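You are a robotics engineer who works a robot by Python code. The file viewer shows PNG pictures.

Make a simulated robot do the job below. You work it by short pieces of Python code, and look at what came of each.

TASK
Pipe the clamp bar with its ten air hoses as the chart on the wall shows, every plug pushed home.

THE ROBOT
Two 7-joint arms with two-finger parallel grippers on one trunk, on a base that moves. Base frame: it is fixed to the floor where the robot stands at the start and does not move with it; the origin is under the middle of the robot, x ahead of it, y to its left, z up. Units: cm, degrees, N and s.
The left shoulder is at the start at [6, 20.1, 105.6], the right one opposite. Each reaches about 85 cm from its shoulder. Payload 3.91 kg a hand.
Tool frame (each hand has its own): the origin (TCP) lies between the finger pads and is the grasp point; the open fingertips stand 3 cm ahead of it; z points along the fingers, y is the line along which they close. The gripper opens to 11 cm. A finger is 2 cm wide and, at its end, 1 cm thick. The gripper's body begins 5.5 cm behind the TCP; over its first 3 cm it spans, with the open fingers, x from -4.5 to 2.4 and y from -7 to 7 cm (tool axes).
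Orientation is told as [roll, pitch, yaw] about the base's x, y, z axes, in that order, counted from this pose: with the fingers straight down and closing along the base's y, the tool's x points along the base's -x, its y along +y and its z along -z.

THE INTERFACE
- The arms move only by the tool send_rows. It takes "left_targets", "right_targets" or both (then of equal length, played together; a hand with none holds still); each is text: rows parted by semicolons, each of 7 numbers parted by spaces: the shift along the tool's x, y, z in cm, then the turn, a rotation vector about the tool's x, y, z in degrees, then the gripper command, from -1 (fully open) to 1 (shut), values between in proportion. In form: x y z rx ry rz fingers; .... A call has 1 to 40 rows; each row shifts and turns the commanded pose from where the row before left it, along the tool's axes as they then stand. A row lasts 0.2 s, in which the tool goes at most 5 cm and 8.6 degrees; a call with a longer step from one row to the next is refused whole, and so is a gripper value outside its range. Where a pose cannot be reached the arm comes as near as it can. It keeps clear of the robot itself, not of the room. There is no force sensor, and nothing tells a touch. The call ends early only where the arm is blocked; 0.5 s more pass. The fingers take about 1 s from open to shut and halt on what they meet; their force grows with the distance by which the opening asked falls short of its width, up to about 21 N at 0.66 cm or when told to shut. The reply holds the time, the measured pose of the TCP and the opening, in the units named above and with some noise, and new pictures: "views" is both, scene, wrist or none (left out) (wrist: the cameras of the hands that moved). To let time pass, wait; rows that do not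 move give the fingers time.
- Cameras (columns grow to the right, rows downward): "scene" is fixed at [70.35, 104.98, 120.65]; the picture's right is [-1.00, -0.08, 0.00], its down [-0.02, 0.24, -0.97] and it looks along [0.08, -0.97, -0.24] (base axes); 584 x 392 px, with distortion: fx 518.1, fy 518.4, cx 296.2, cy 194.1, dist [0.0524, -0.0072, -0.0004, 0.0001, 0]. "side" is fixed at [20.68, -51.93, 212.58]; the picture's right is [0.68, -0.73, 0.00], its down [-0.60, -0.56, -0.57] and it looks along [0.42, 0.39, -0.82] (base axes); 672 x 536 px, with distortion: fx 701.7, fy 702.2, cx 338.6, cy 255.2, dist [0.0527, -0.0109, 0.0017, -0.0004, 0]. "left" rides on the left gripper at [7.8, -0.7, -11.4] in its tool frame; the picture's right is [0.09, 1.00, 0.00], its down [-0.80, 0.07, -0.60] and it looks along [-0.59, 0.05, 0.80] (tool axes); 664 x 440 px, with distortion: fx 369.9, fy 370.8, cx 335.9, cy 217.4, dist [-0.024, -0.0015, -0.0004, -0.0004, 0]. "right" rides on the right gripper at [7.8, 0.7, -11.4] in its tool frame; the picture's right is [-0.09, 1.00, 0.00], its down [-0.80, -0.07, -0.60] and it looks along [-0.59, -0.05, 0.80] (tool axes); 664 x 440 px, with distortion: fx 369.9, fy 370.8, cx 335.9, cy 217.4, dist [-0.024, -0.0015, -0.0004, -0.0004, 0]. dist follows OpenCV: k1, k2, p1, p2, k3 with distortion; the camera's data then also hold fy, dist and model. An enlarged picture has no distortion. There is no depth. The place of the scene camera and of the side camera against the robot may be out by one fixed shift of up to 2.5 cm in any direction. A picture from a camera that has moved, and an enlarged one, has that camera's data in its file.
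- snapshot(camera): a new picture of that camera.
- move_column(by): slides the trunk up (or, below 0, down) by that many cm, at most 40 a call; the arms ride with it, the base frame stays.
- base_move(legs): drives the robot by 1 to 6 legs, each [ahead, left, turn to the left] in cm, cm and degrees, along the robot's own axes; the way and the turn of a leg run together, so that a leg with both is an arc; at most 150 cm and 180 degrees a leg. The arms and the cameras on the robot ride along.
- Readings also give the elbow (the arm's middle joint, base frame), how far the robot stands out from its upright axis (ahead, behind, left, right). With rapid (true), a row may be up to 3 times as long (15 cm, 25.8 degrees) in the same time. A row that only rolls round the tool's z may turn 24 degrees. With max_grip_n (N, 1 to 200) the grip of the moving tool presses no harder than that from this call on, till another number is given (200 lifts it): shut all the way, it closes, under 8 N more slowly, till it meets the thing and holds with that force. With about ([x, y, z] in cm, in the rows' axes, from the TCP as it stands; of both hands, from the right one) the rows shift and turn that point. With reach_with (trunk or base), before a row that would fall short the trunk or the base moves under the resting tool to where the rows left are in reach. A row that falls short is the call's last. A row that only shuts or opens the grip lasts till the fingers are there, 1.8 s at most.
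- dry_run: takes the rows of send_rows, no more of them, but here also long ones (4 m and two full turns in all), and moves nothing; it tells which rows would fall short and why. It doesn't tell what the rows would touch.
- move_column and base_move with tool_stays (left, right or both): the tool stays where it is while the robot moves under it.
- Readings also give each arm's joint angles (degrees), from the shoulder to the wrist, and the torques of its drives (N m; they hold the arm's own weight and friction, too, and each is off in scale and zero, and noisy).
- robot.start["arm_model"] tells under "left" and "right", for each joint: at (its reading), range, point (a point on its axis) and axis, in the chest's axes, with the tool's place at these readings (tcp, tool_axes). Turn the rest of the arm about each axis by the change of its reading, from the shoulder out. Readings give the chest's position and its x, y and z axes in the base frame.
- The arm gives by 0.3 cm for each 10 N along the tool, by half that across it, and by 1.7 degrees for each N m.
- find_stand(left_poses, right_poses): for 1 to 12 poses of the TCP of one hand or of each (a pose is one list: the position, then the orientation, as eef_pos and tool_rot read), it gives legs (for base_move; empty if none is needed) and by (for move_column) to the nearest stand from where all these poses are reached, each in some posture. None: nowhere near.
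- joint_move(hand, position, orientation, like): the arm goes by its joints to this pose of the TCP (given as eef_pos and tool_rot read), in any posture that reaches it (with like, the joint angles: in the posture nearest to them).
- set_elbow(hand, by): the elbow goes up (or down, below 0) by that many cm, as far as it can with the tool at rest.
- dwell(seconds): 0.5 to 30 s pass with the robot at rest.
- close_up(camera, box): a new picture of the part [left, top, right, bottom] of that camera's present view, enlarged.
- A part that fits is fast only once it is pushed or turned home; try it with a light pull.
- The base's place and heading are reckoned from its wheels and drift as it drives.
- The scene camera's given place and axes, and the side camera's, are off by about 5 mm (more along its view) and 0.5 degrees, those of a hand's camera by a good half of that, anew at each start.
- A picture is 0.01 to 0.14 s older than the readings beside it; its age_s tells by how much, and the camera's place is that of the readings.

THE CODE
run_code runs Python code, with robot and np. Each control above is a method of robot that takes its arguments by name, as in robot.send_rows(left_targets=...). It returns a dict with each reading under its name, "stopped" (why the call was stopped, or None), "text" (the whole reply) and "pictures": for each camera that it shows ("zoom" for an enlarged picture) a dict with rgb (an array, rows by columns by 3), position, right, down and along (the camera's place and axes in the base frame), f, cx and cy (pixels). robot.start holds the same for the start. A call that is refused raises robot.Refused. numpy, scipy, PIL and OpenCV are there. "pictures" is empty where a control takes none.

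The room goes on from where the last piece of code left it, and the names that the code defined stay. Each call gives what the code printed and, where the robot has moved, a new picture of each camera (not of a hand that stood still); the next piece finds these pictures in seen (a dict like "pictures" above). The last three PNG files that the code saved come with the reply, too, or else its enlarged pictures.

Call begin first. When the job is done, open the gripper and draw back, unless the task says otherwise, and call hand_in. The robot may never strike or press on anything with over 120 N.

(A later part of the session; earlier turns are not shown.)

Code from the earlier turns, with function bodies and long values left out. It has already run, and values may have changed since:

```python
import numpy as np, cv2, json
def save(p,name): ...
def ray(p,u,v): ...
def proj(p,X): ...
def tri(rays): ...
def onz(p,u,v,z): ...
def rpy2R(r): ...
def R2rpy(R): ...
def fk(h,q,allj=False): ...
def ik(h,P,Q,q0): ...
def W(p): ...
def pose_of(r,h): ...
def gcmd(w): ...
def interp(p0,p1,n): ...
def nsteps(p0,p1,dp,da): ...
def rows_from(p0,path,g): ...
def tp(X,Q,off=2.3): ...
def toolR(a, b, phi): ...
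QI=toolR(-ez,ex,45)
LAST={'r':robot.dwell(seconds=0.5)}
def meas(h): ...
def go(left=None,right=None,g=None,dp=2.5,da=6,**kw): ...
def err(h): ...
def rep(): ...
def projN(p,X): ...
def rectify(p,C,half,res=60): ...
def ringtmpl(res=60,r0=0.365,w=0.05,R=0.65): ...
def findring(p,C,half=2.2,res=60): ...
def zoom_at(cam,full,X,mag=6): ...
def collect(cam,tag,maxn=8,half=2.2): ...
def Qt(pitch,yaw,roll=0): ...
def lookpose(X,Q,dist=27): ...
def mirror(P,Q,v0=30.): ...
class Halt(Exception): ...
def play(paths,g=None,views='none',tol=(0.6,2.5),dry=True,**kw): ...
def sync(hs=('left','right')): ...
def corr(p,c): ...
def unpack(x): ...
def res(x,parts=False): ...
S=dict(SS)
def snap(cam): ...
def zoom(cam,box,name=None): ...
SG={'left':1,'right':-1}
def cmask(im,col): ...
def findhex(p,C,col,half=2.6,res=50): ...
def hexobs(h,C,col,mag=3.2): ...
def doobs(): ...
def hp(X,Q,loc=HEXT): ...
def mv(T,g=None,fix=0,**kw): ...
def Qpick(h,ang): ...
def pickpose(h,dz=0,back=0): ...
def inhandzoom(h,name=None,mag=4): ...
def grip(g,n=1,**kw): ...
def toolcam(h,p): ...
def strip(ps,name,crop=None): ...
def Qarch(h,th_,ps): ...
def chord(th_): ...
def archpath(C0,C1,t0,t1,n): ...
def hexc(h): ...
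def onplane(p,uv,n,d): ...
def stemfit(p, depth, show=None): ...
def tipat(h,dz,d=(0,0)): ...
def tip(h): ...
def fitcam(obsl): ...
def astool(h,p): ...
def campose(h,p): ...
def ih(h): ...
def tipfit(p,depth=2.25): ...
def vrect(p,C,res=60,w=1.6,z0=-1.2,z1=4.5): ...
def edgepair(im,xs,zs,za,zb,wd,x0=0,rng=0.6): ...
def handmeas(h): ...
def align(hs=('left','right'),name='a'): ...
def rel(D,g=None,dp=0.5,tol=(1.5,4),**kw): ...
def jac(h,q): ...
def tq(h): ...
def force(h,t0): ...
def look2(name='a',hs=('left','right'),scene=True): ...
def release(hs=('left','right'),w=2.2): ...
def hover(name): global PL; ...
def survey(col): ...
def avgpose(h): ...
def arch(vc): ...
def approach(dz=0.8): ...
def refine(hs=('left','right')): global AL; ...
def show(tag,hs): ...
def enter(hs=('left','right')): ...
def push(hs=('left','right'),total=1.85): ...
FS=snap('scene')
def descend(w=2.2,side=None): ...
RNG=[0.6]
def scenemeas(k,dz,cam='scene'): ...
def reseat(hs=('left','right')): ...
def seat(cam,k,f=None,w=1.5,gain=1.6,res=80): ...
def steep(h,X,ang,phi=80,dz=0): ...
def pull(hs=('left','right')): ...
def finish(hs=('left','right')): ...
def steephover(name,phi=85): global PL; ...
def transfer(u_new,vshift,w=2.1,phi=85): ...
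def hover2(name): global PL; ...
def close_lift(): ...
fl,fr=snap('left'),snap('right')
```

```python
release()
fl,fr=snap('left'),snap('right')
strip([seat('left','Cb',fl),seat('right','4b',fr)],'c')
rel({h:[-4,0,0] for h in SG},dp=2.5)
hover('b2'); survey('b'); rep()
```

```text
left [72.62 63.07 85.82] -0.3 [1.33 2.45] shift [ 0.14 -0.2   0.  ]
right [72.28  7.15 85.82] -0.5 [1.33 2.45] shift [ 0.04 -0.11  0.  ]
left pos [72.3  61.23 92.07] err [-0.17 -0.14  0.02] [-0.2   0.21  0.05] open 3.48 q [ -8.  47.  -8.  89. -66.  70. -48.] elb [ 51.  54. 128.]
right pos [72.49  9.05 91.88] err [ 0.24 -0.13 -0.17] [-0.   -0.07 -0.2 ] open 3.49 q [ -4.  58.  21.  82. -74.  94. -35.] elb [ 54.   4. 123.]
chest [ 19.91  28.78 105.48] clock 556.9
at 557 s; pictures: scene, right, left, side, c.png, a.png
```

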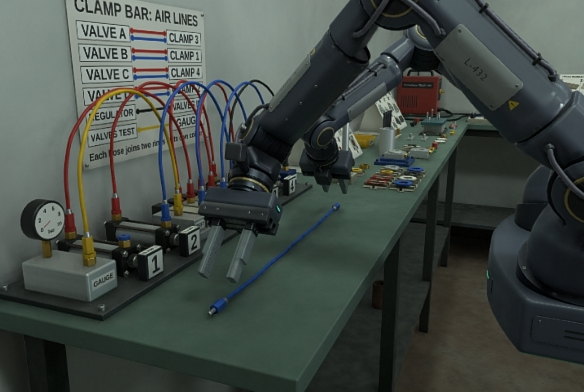

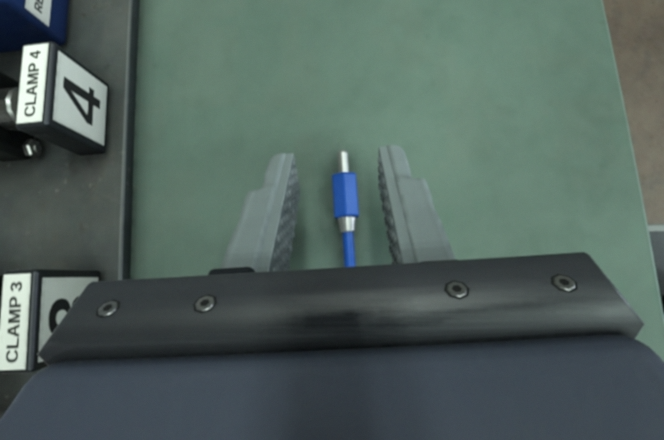

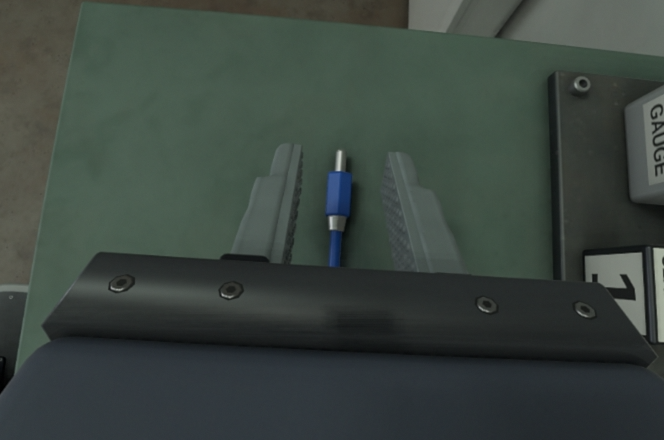

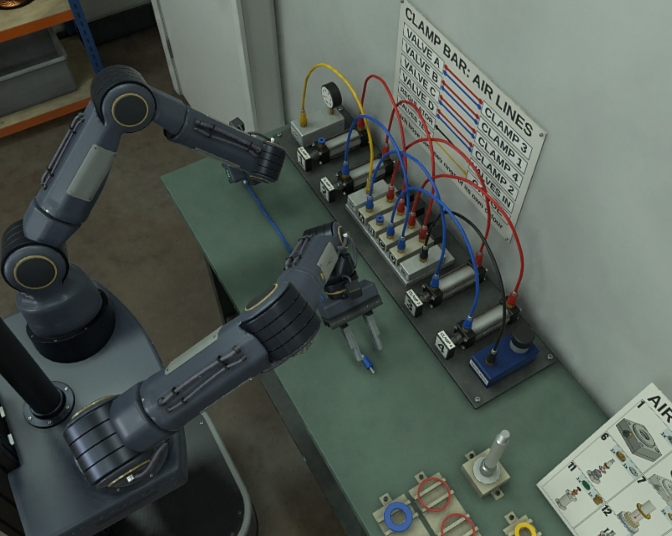

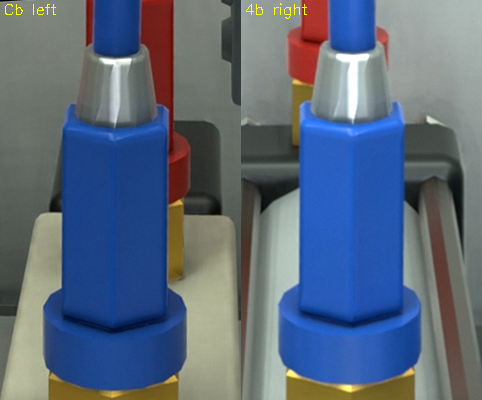

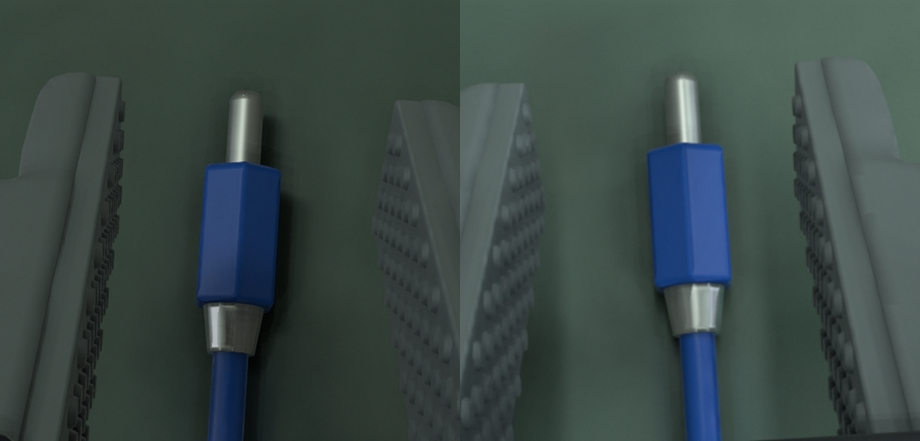

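```python
descend(2.3); close_lift()
TG={'left':'1b','right':'Bb'}; RNG[0]=0.55
arch(44); approach(1.0); rep(); AL=align(name='c')
```

```text
left by pose [-0.19  0.   -1.48] by picture [-0.26  0.04 -1.48] w 0.58
right by pose [ 0.01 -0.01 -1.52] by picture [ 0.01  0.09 -1.52] w 0.53
left off [-0.13  0.17 -0.07] depth 2.2
right off [-0.01  0.01 -0.04] depth 2.21
left open 1.37 tip a 4.38 y 0.02 w 0.58
right open 1.41 tip a 4.43 y 0.05 w 0.55
left lifted: tip a 4.39 y 0.01 w 0.59
right lifted: tip a 4.44 y 0.04 w 0.57
left pos [89.38 58.7  97.87] err [-0.06 -0.02  0.22] [0.5  0.1  0.09] open 1.37 q [  1.  42. -12.  78. -11.  13.  -5.] elb [ 48.  58. 130.]
right pos [88.57 32.16 97.53] err [-0.13 -0.09 -0.17] [-0.  -0.  -0.3] open 1.41 q [-14.  63.  26.  67. -90.  48.  75.] elb [ 55.  10. 123.]
chest [ 19.98  28.87 105.66] clock 575.3
left 1b ring 0.7 | by cam pose [0.09 0.03 1.18] | by ring [0.14 0.08] | by TCP [-0.07  0.02  1.22] | scene e -0.16 (17.7, 22.5, -0.04) -> du,dv [0.15 0.08] dz 1.18
right Bb ring 0.58 | by cam pose [-0.1   0.02  1.04] | by ring [-0.28 -0.  ] | by TCP [-0.13 -0.1   0.83] | scene e -0.55 (4.5, 1.1, -0.03) -> du,dv [ 0.66 -0.04] dz 0.58
at 575 s; pictures: scene, right, left, side, a.png, b.png, c.png
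```

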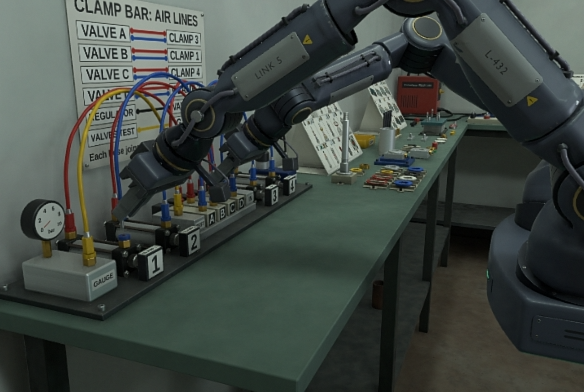

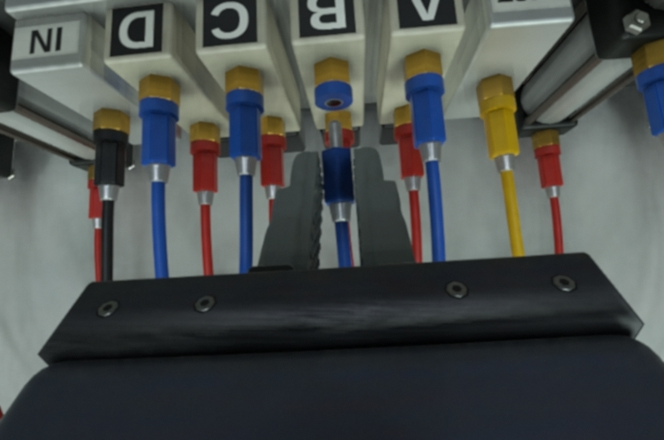

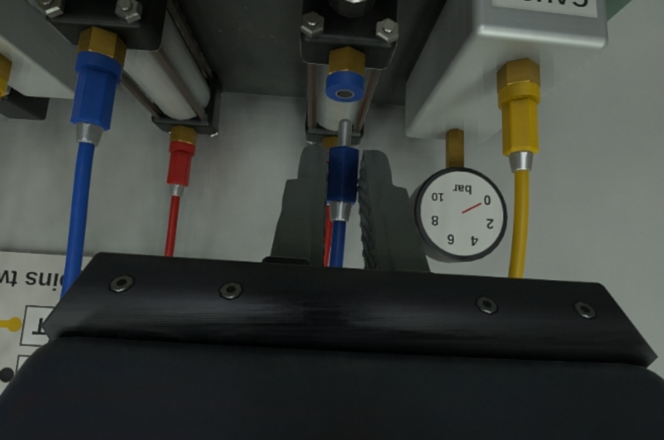

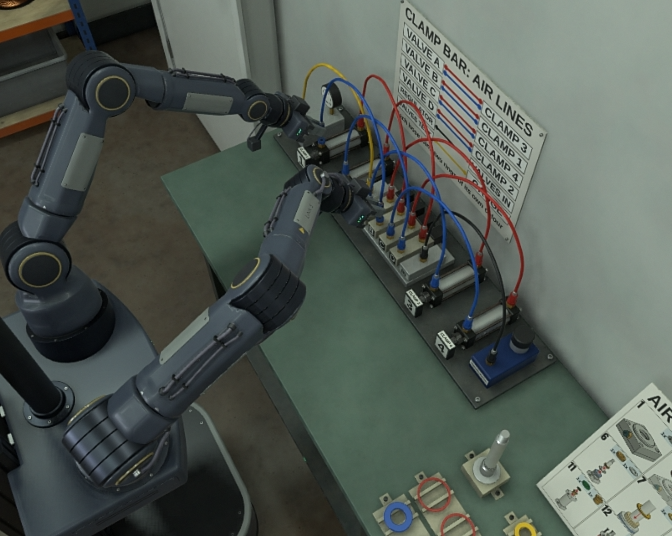

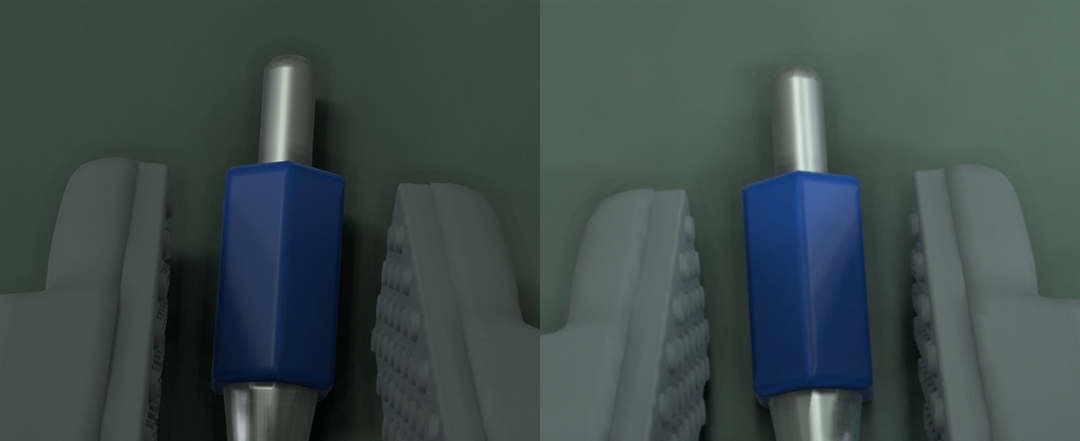

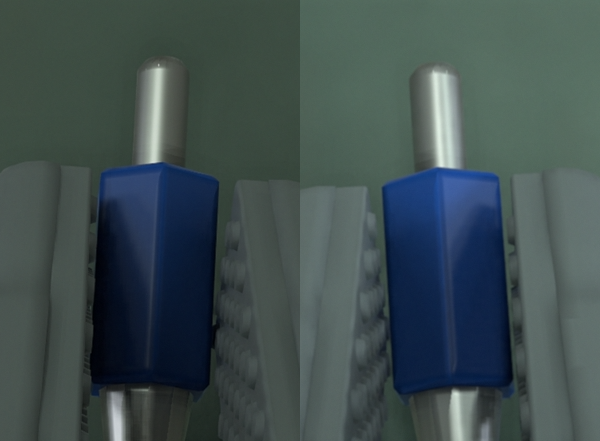

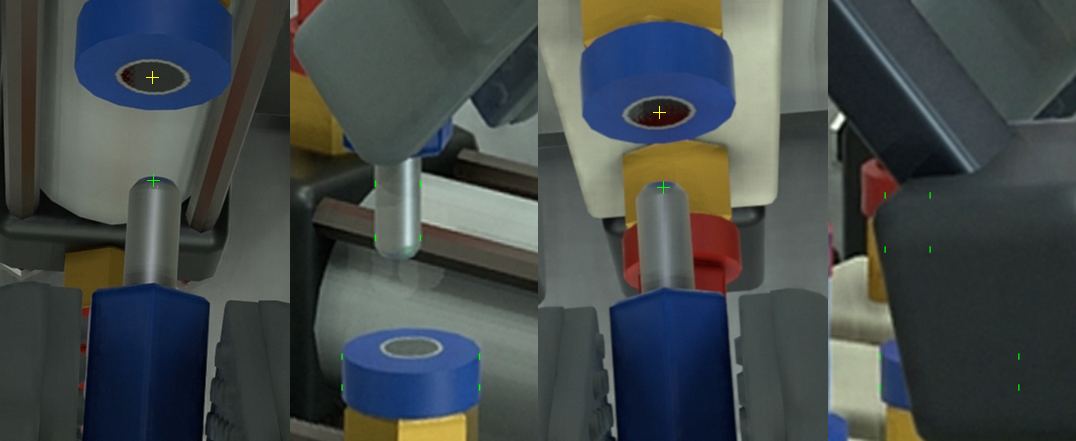

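```python
RNG[0]=0.25; refine(('left',)); finish(('left',)); release(('left',))
rel({'left':[-6,0,6]},dp=2.5)
RNG[0]=0.5; AL=align(('right',),name='b')
```

```text
left 1b ring 0.62 | by cam pose [ 0.03 -0.14  0.3 ] | by ring [0.09 0.02] | by TCP [-0.08  0.02  0.36] | scene e -0.04 (18.7, 13.9, -0.04) -> du,dv [0.05 0.02] dz 0.32
enter left [-0.16 -0.17 -0.19] F [ 0.2 -0.4 -0.3]
enter left [-0.15 -0.22 -0.4 ] F [-2.8 -1.   5. ]
push left [-0.1  -0.1  -0.74] F [-2.  -0.9  4.9]
push left [-0.06 -0.15 -0.97] F [-4.7 -1.  10.2]
push left [-0.06 -0.04 -1.  ] F [-5. -1. 13.]
push left [-0.2  -0.02 -1.45] F [-4.8 -0.9 11.5]
push left [-0.18 -0.02 -1.49] F [-5.8 -0.9 13.8]
push left [-0.01 -0.05 -1.45] F [-9.5 -1.  18.9]
ease left [-0.02 -0.03 -1.45] F [-0.1 -0.6  3.8]
pull left [-0.08 -0.11 -1.51] F [ 2.2 -0.7 -4.9]
reseat left [-0.07 -0.1  -1.52] F [-3.2 -0.5 11. ]
neutral left [-0.07 -0.11 -1.52] F [ 2.5 -0.2  1.4]
right Bb ring 0.57 | by cam pose [-0.1   0.02  1.05] | by ring [-0.26 -0.01] | by TCP [-0.02 -0.05  0.9 ] | scene e 0.11 (35.6, 17.3, -0.04) -> du,dv [-0.11 -0.02] dz 0.98
at 596 s; pictures: scene, left, side, c.png, a.png, b.png
```

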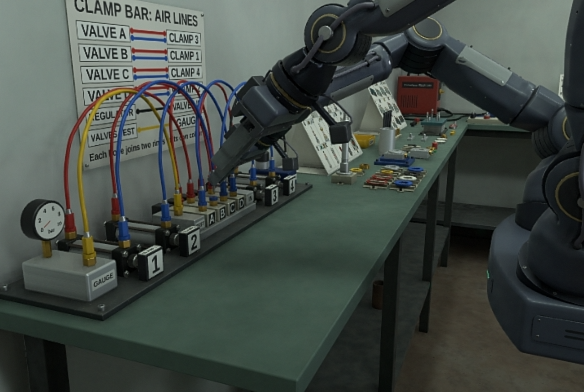

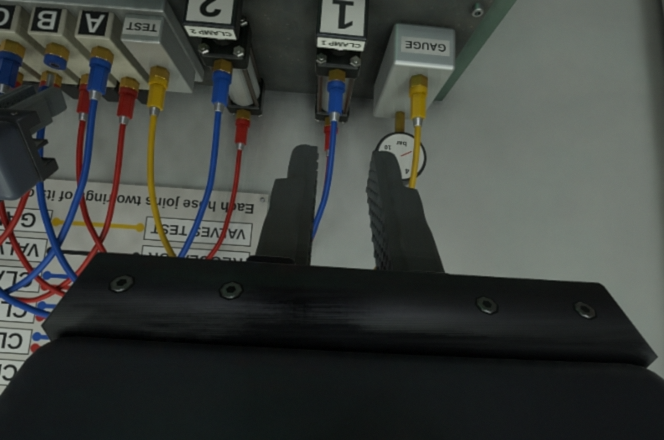

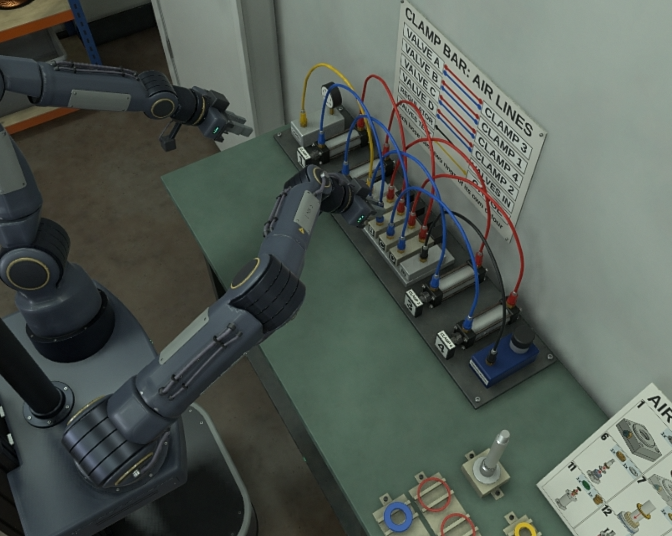

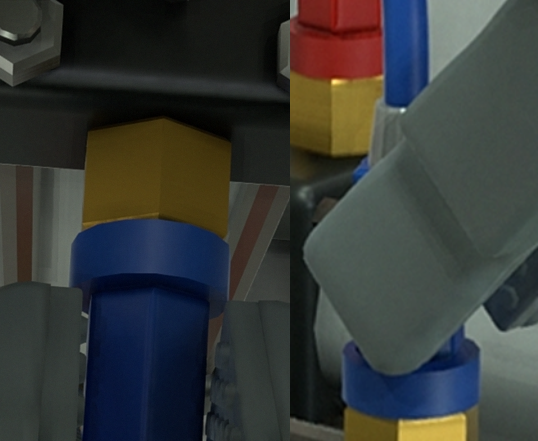

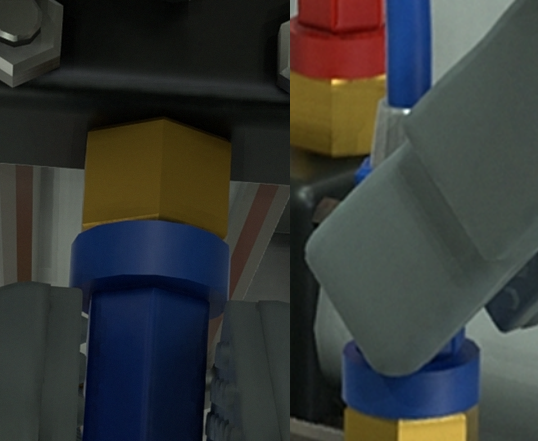

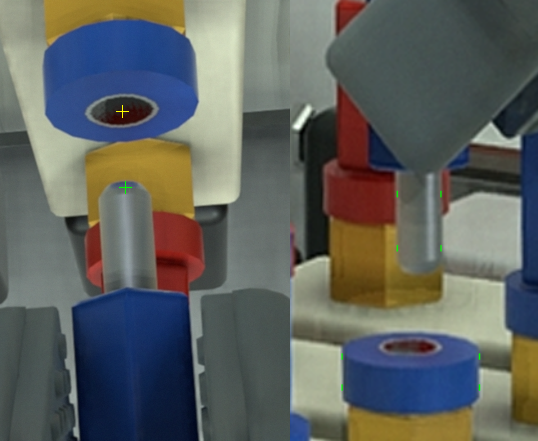

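```python
RNG[0]=0.25; refine(('right',)); finish(('right',)); release(('right',)); rep()
```

```text
right Bb ring 0.42 | by cam pose [-0.02  0.14  0.47] | by ring [-0.26  0.03] | by TCP [0.04 0.06 0.3 ] | scene e -0.06 (36.5, 12.4, -0.04) -> du,dv [0.06 0.02] dz 0.32
enter right [-0.13 -0.07 -0.2 ] F [-0.5 -0.1  0.6]
enter right [-0.03 -0.05 -0.36] F [ 1.8 -1.4  2.9]
push right [-0.13 -0.04 -0.8 ] F [ 3.4 -1.6  3.8]
push right [-0.12 -0.07 -0.98] F [-1.1 -3.2  8.6]
push right [ 0.07 -0.06 -1.06] F [-1.8 -2.5 12.2]
push right [-0.09 -0.09 -1.38] F [-0.9 -2.9 10.5]
push right [-0.06 -0.03 -1.51] F [ 0.1 -2.8 13.4]
push right [-0.06 -0.01 -1.51] F [-0.8 -3.4 16.6]
ease right [-0.06 -0.01 -1.5 ] F [ 1.5 -2.   3. ]
pull right [-0.07 -0.03 -1.5 ] F [ 5.6 -0.4 -5.8]
reseat right [-0.08 -0.   -1.51] F [-1.8 -4.  13.5]
neutral right [-0.07 -0.01 -1.51] F [ 1.4 -2.2  2.6]
left pos [ 71.76  58.59 107.35] err [-0.2  -0.05 -0.12] [-0.07  0.   -0.07] open 2.15 q [-19.   8. -28. 112. -22.  15.   3.] elb [ 30.  59. 138.]
right pos [ 77.62  32.28 101.62] err [-0.14  0.06  0.09] [ 0.07 -0.    0.07] open 2.16 q [-17.  48.  27.  91. -91.  53.  90.] elb [ 49.   7. 130.]
chest [ 19.83  28.79 105.59] clock 616.7
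at 617 s; pictures: scene, right, side, b.png, c.png, a.png
```

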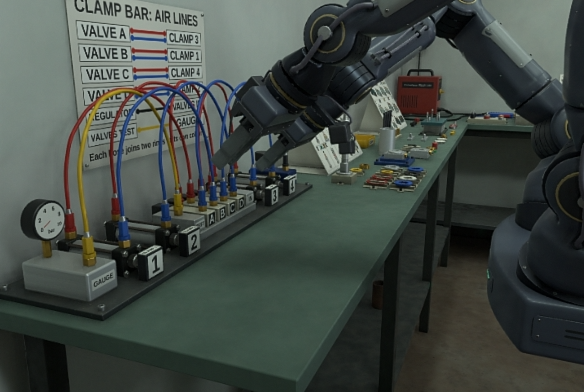

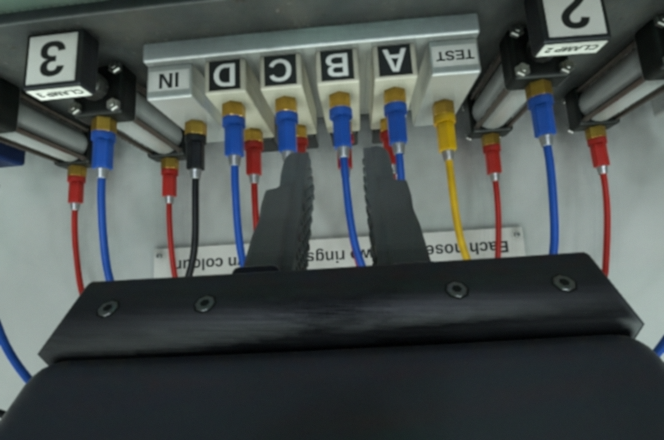

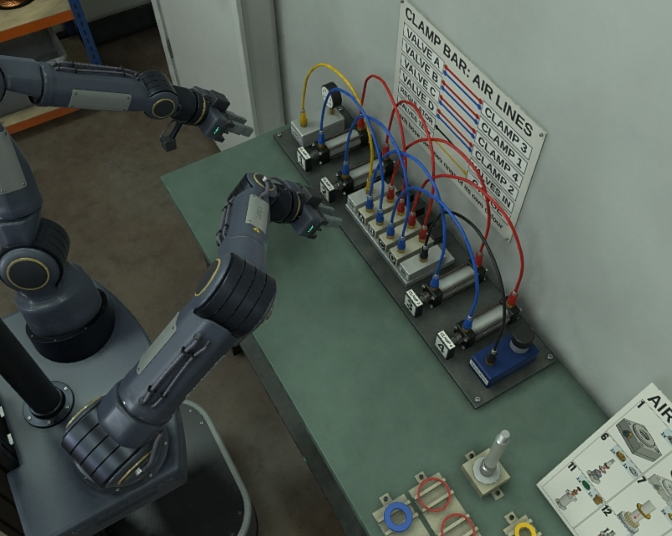

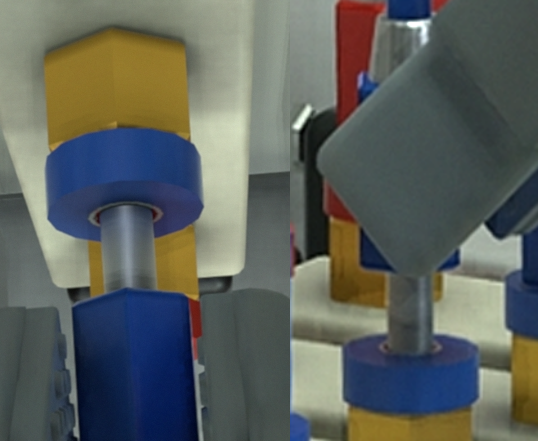

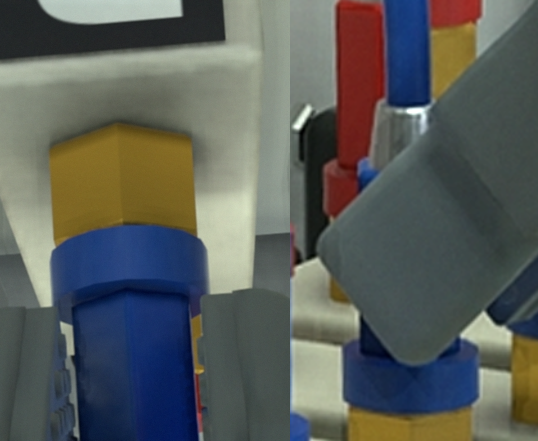

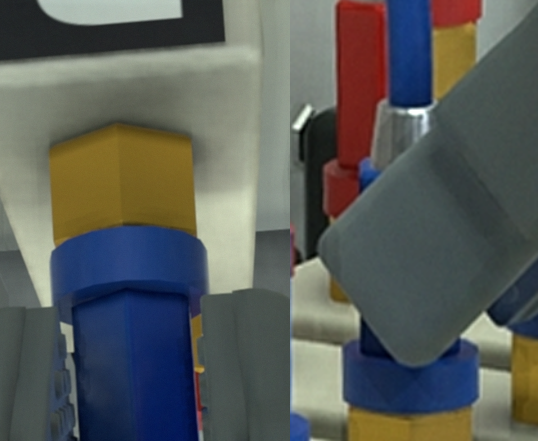

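```python
best={}
def inspect(h):
    f=snap(h); o=f['position']
    for k,X in S.items():
        u,v=proj(f,X)
        if not(40<u<624 and 30<v<135): continue
        d=(X-o)[:2]; L=np.linalg.norm(d); d/=L
        cl=min([abs(np.cross(d,(Y-o)[:2])) for j,Y in S.items() if j!=k and 0<(Y-o)[:2]@d<L]+[9])
        sc=min(cl,1.9)*10-L*0.1
        if k not in best or sc>best[k][0]: best[k]=(sc,seat(h,k,f,w=1.3,gain=2.0 if k in('IN','R') else 1.5,res=70))
for vl,vr in [(63,28),(53,20),(43,8),(38,-2)]:
    mv({'left':hp([79,vl,100],QI),'right':hp([79,vr,100],QI)},g={'left':-1,'right':-1},dp=2.5)
    inspect('left');inspect('right')
print({k:round(v[0],1) for k,v in best.items()},[k for k in S if k not in best])
for nm,ks in (('a',['Ar','3r','Br','1r','Cr','4r','Dr']),('b',['2r','T','G','IN','R','Ab','3b']),('c',['Bb','1b','Cb','4b','Db','2b'])):
    strip([best[k][1] for k in ks if k in best],nm)
```

```text
{'G': np.float64(16.1), '1b': np.float64(16.1), '2b': np.float64(16.1), 'T': np.float64(15.9), 'Ar': np.float64(15.3), 'Ab': np.float64(16.2), 'Bb': np.float64(16.2), 'Cb': np.float64(16.2), 'Db': np.float64(16.2), 'Br': np.float64(14.5), 'Cr': np.float64(14.3), 'IN': np.float64(16.0), '3b': np.float64(16.1), 'Dr': np.float64(15.4), '4b': np.float64(16.2), 'R': np.float64(16.2)} ['1r', '2r', '3r', '4r']
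at 625 s; pictures: scene, right, left, side, a.png, b.png, c.png
```

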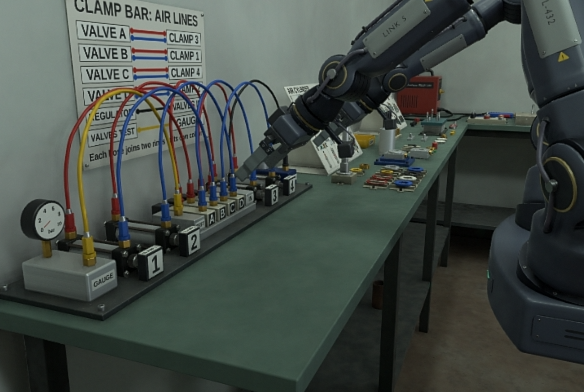

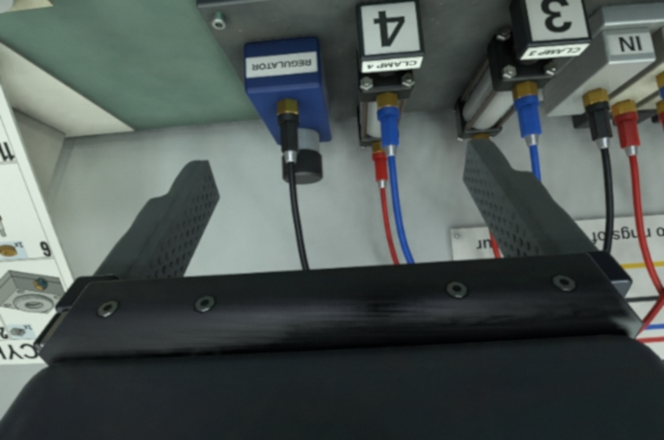

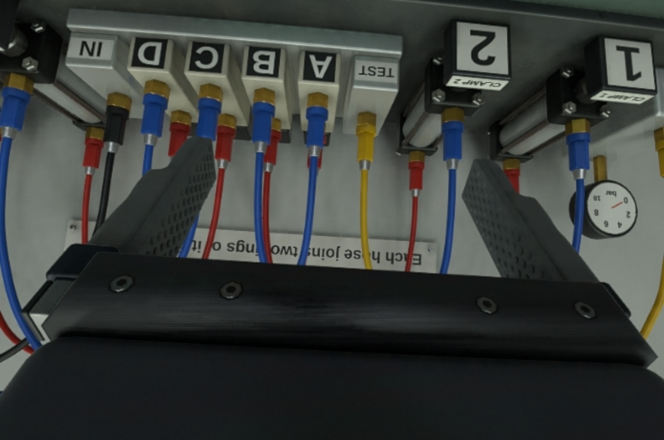

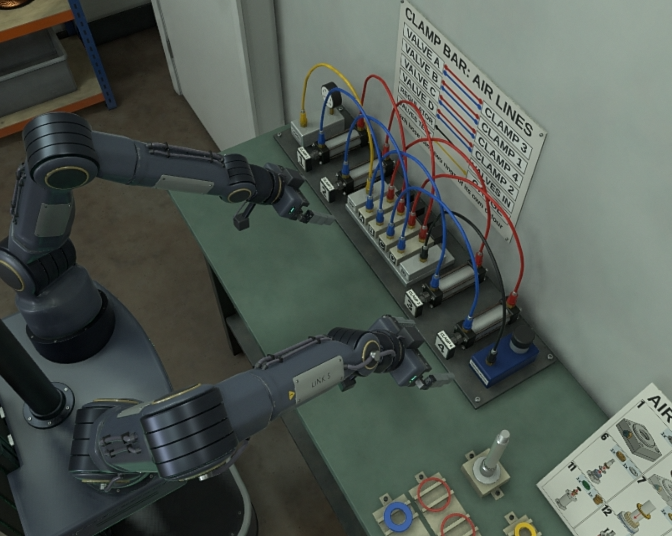

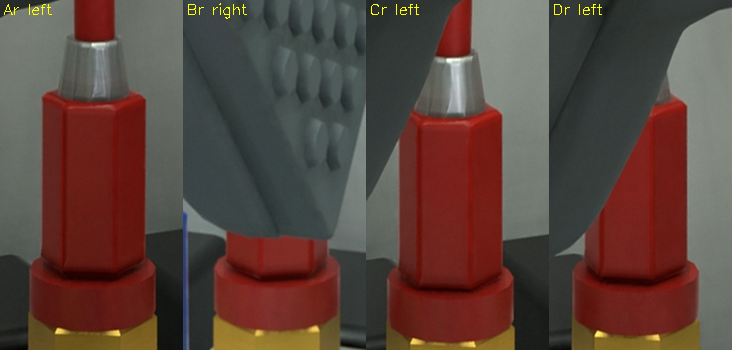

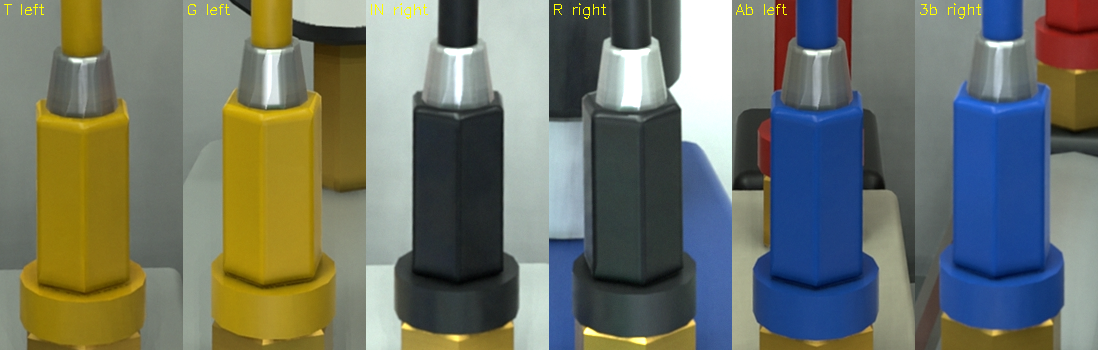

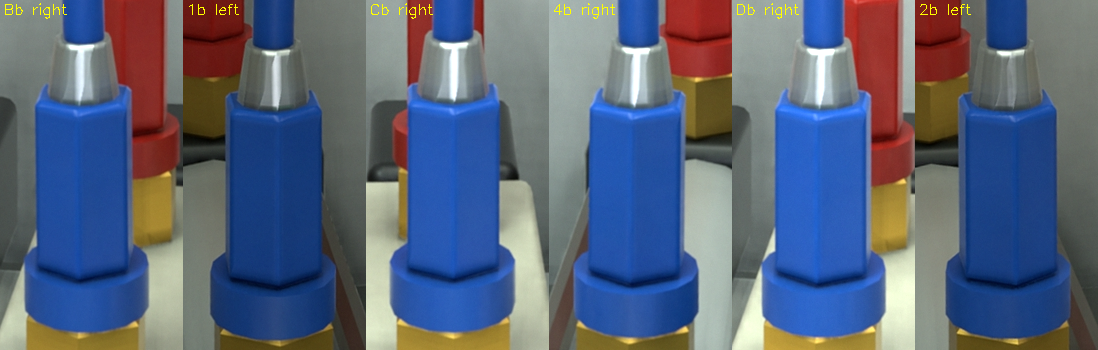

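```python
mv({'left':hp([79,53,100],QI),'right':hp([79,7,100],QI)},dp=2.5)
fl,fr=snap('left'),snap('right')
strip([seat('left','1r',fl),seat('left','2r',fl),seat('right','3r',fr),seat('right','4r',fr)],'a')
mv({'left':(np.array([60,52,112.]),Qt(25,0)),'right':(np.array([60,6,112.]),Qt(25,0))},dp=2.5)
LAST['r']=robot.dwell(seconds=3); rep()
zoom('side',[275,45,560,400],'b'); zoom('side',[385,0,560,245],'c')
```

```text
left pos [ 60.08  51.88 111.92] err [ 0.08 -0.12 -0.08] [-0.09  0.1   0.26] open 11.01 q [-72. -11. -52. 113. -41.  61.  32.] elb [ 24.  66. 134.]
right pos [ 59.92   5.96 112.15] err [-0.08 -0.04  0.15] [-0.   0.1  0.3] open 10.99 q [ 23.  -7.  33. 113. -24.  53.  17.] elb [ 22.  -2. 138.]
chest [ 19.59  28.68 105.66] clock 632.6
at 633 s; pictures: scene, right, left, side, a.png, b.png, c.png
```

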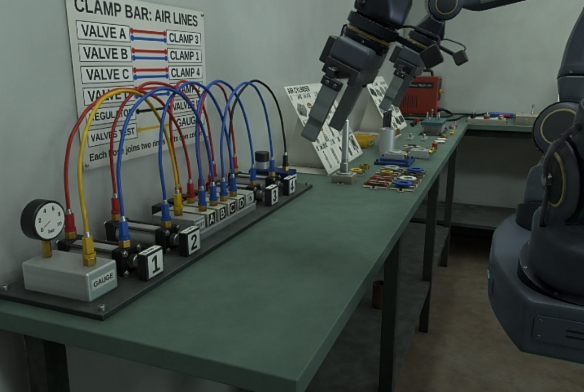

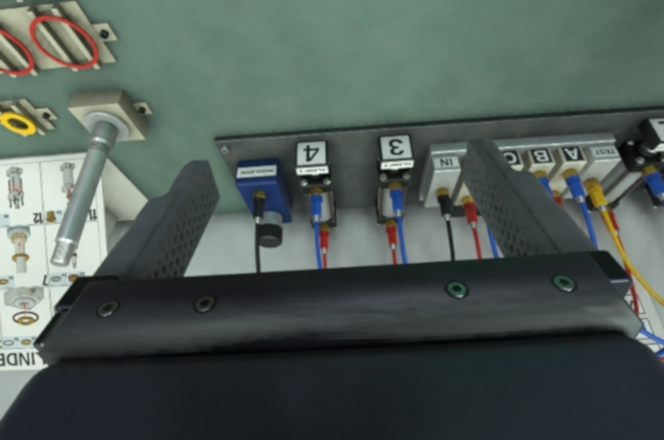

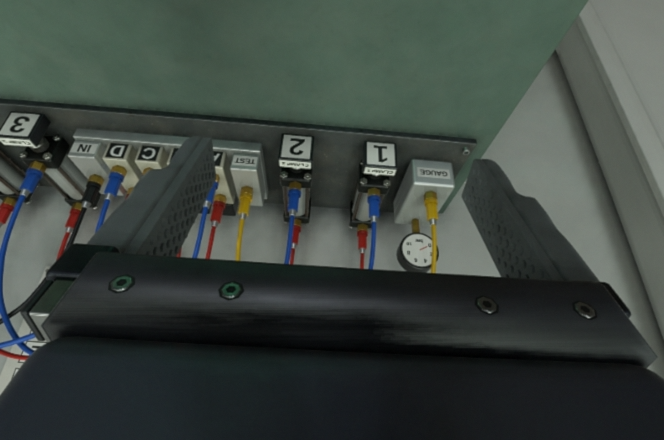

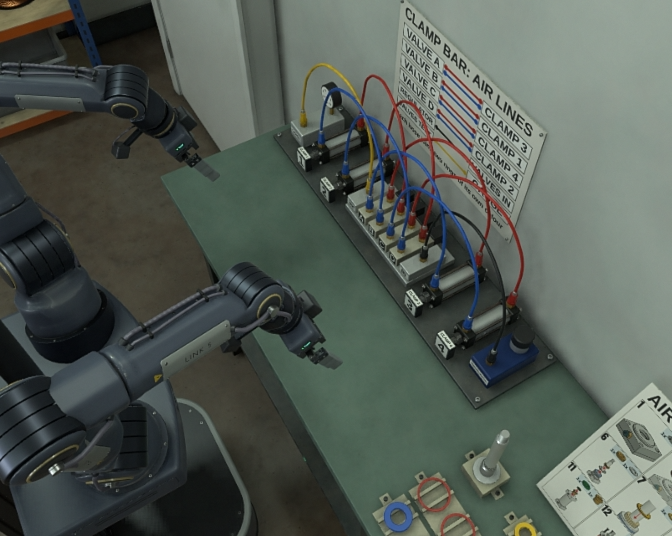

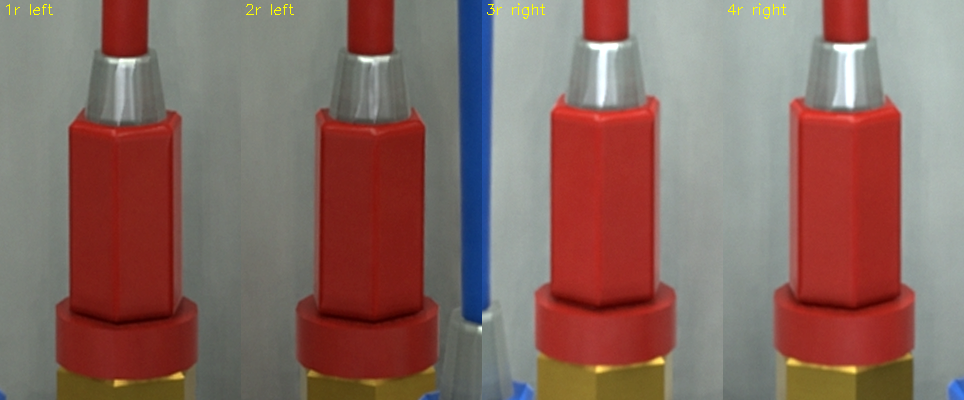

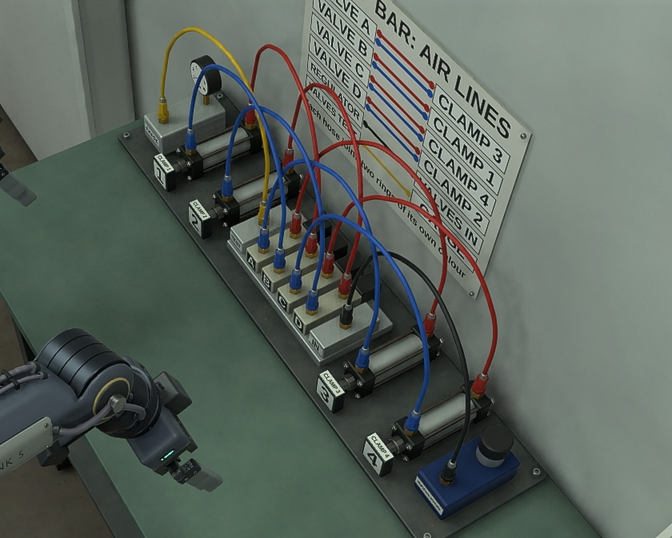

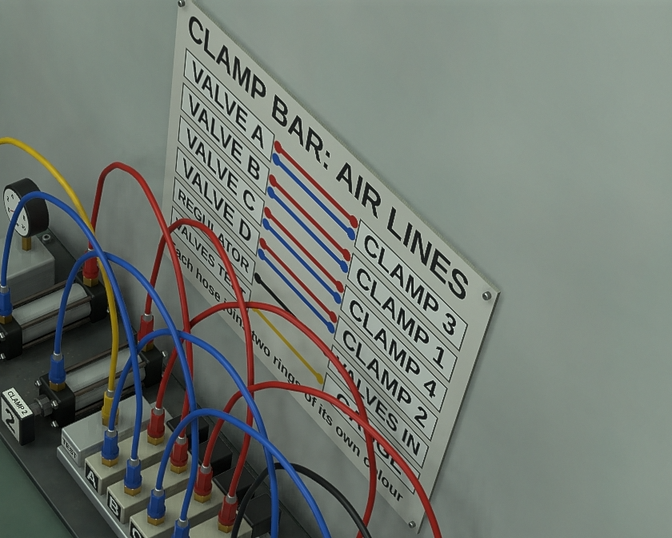

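Request:
hand_in()

```text
Handed in.
```

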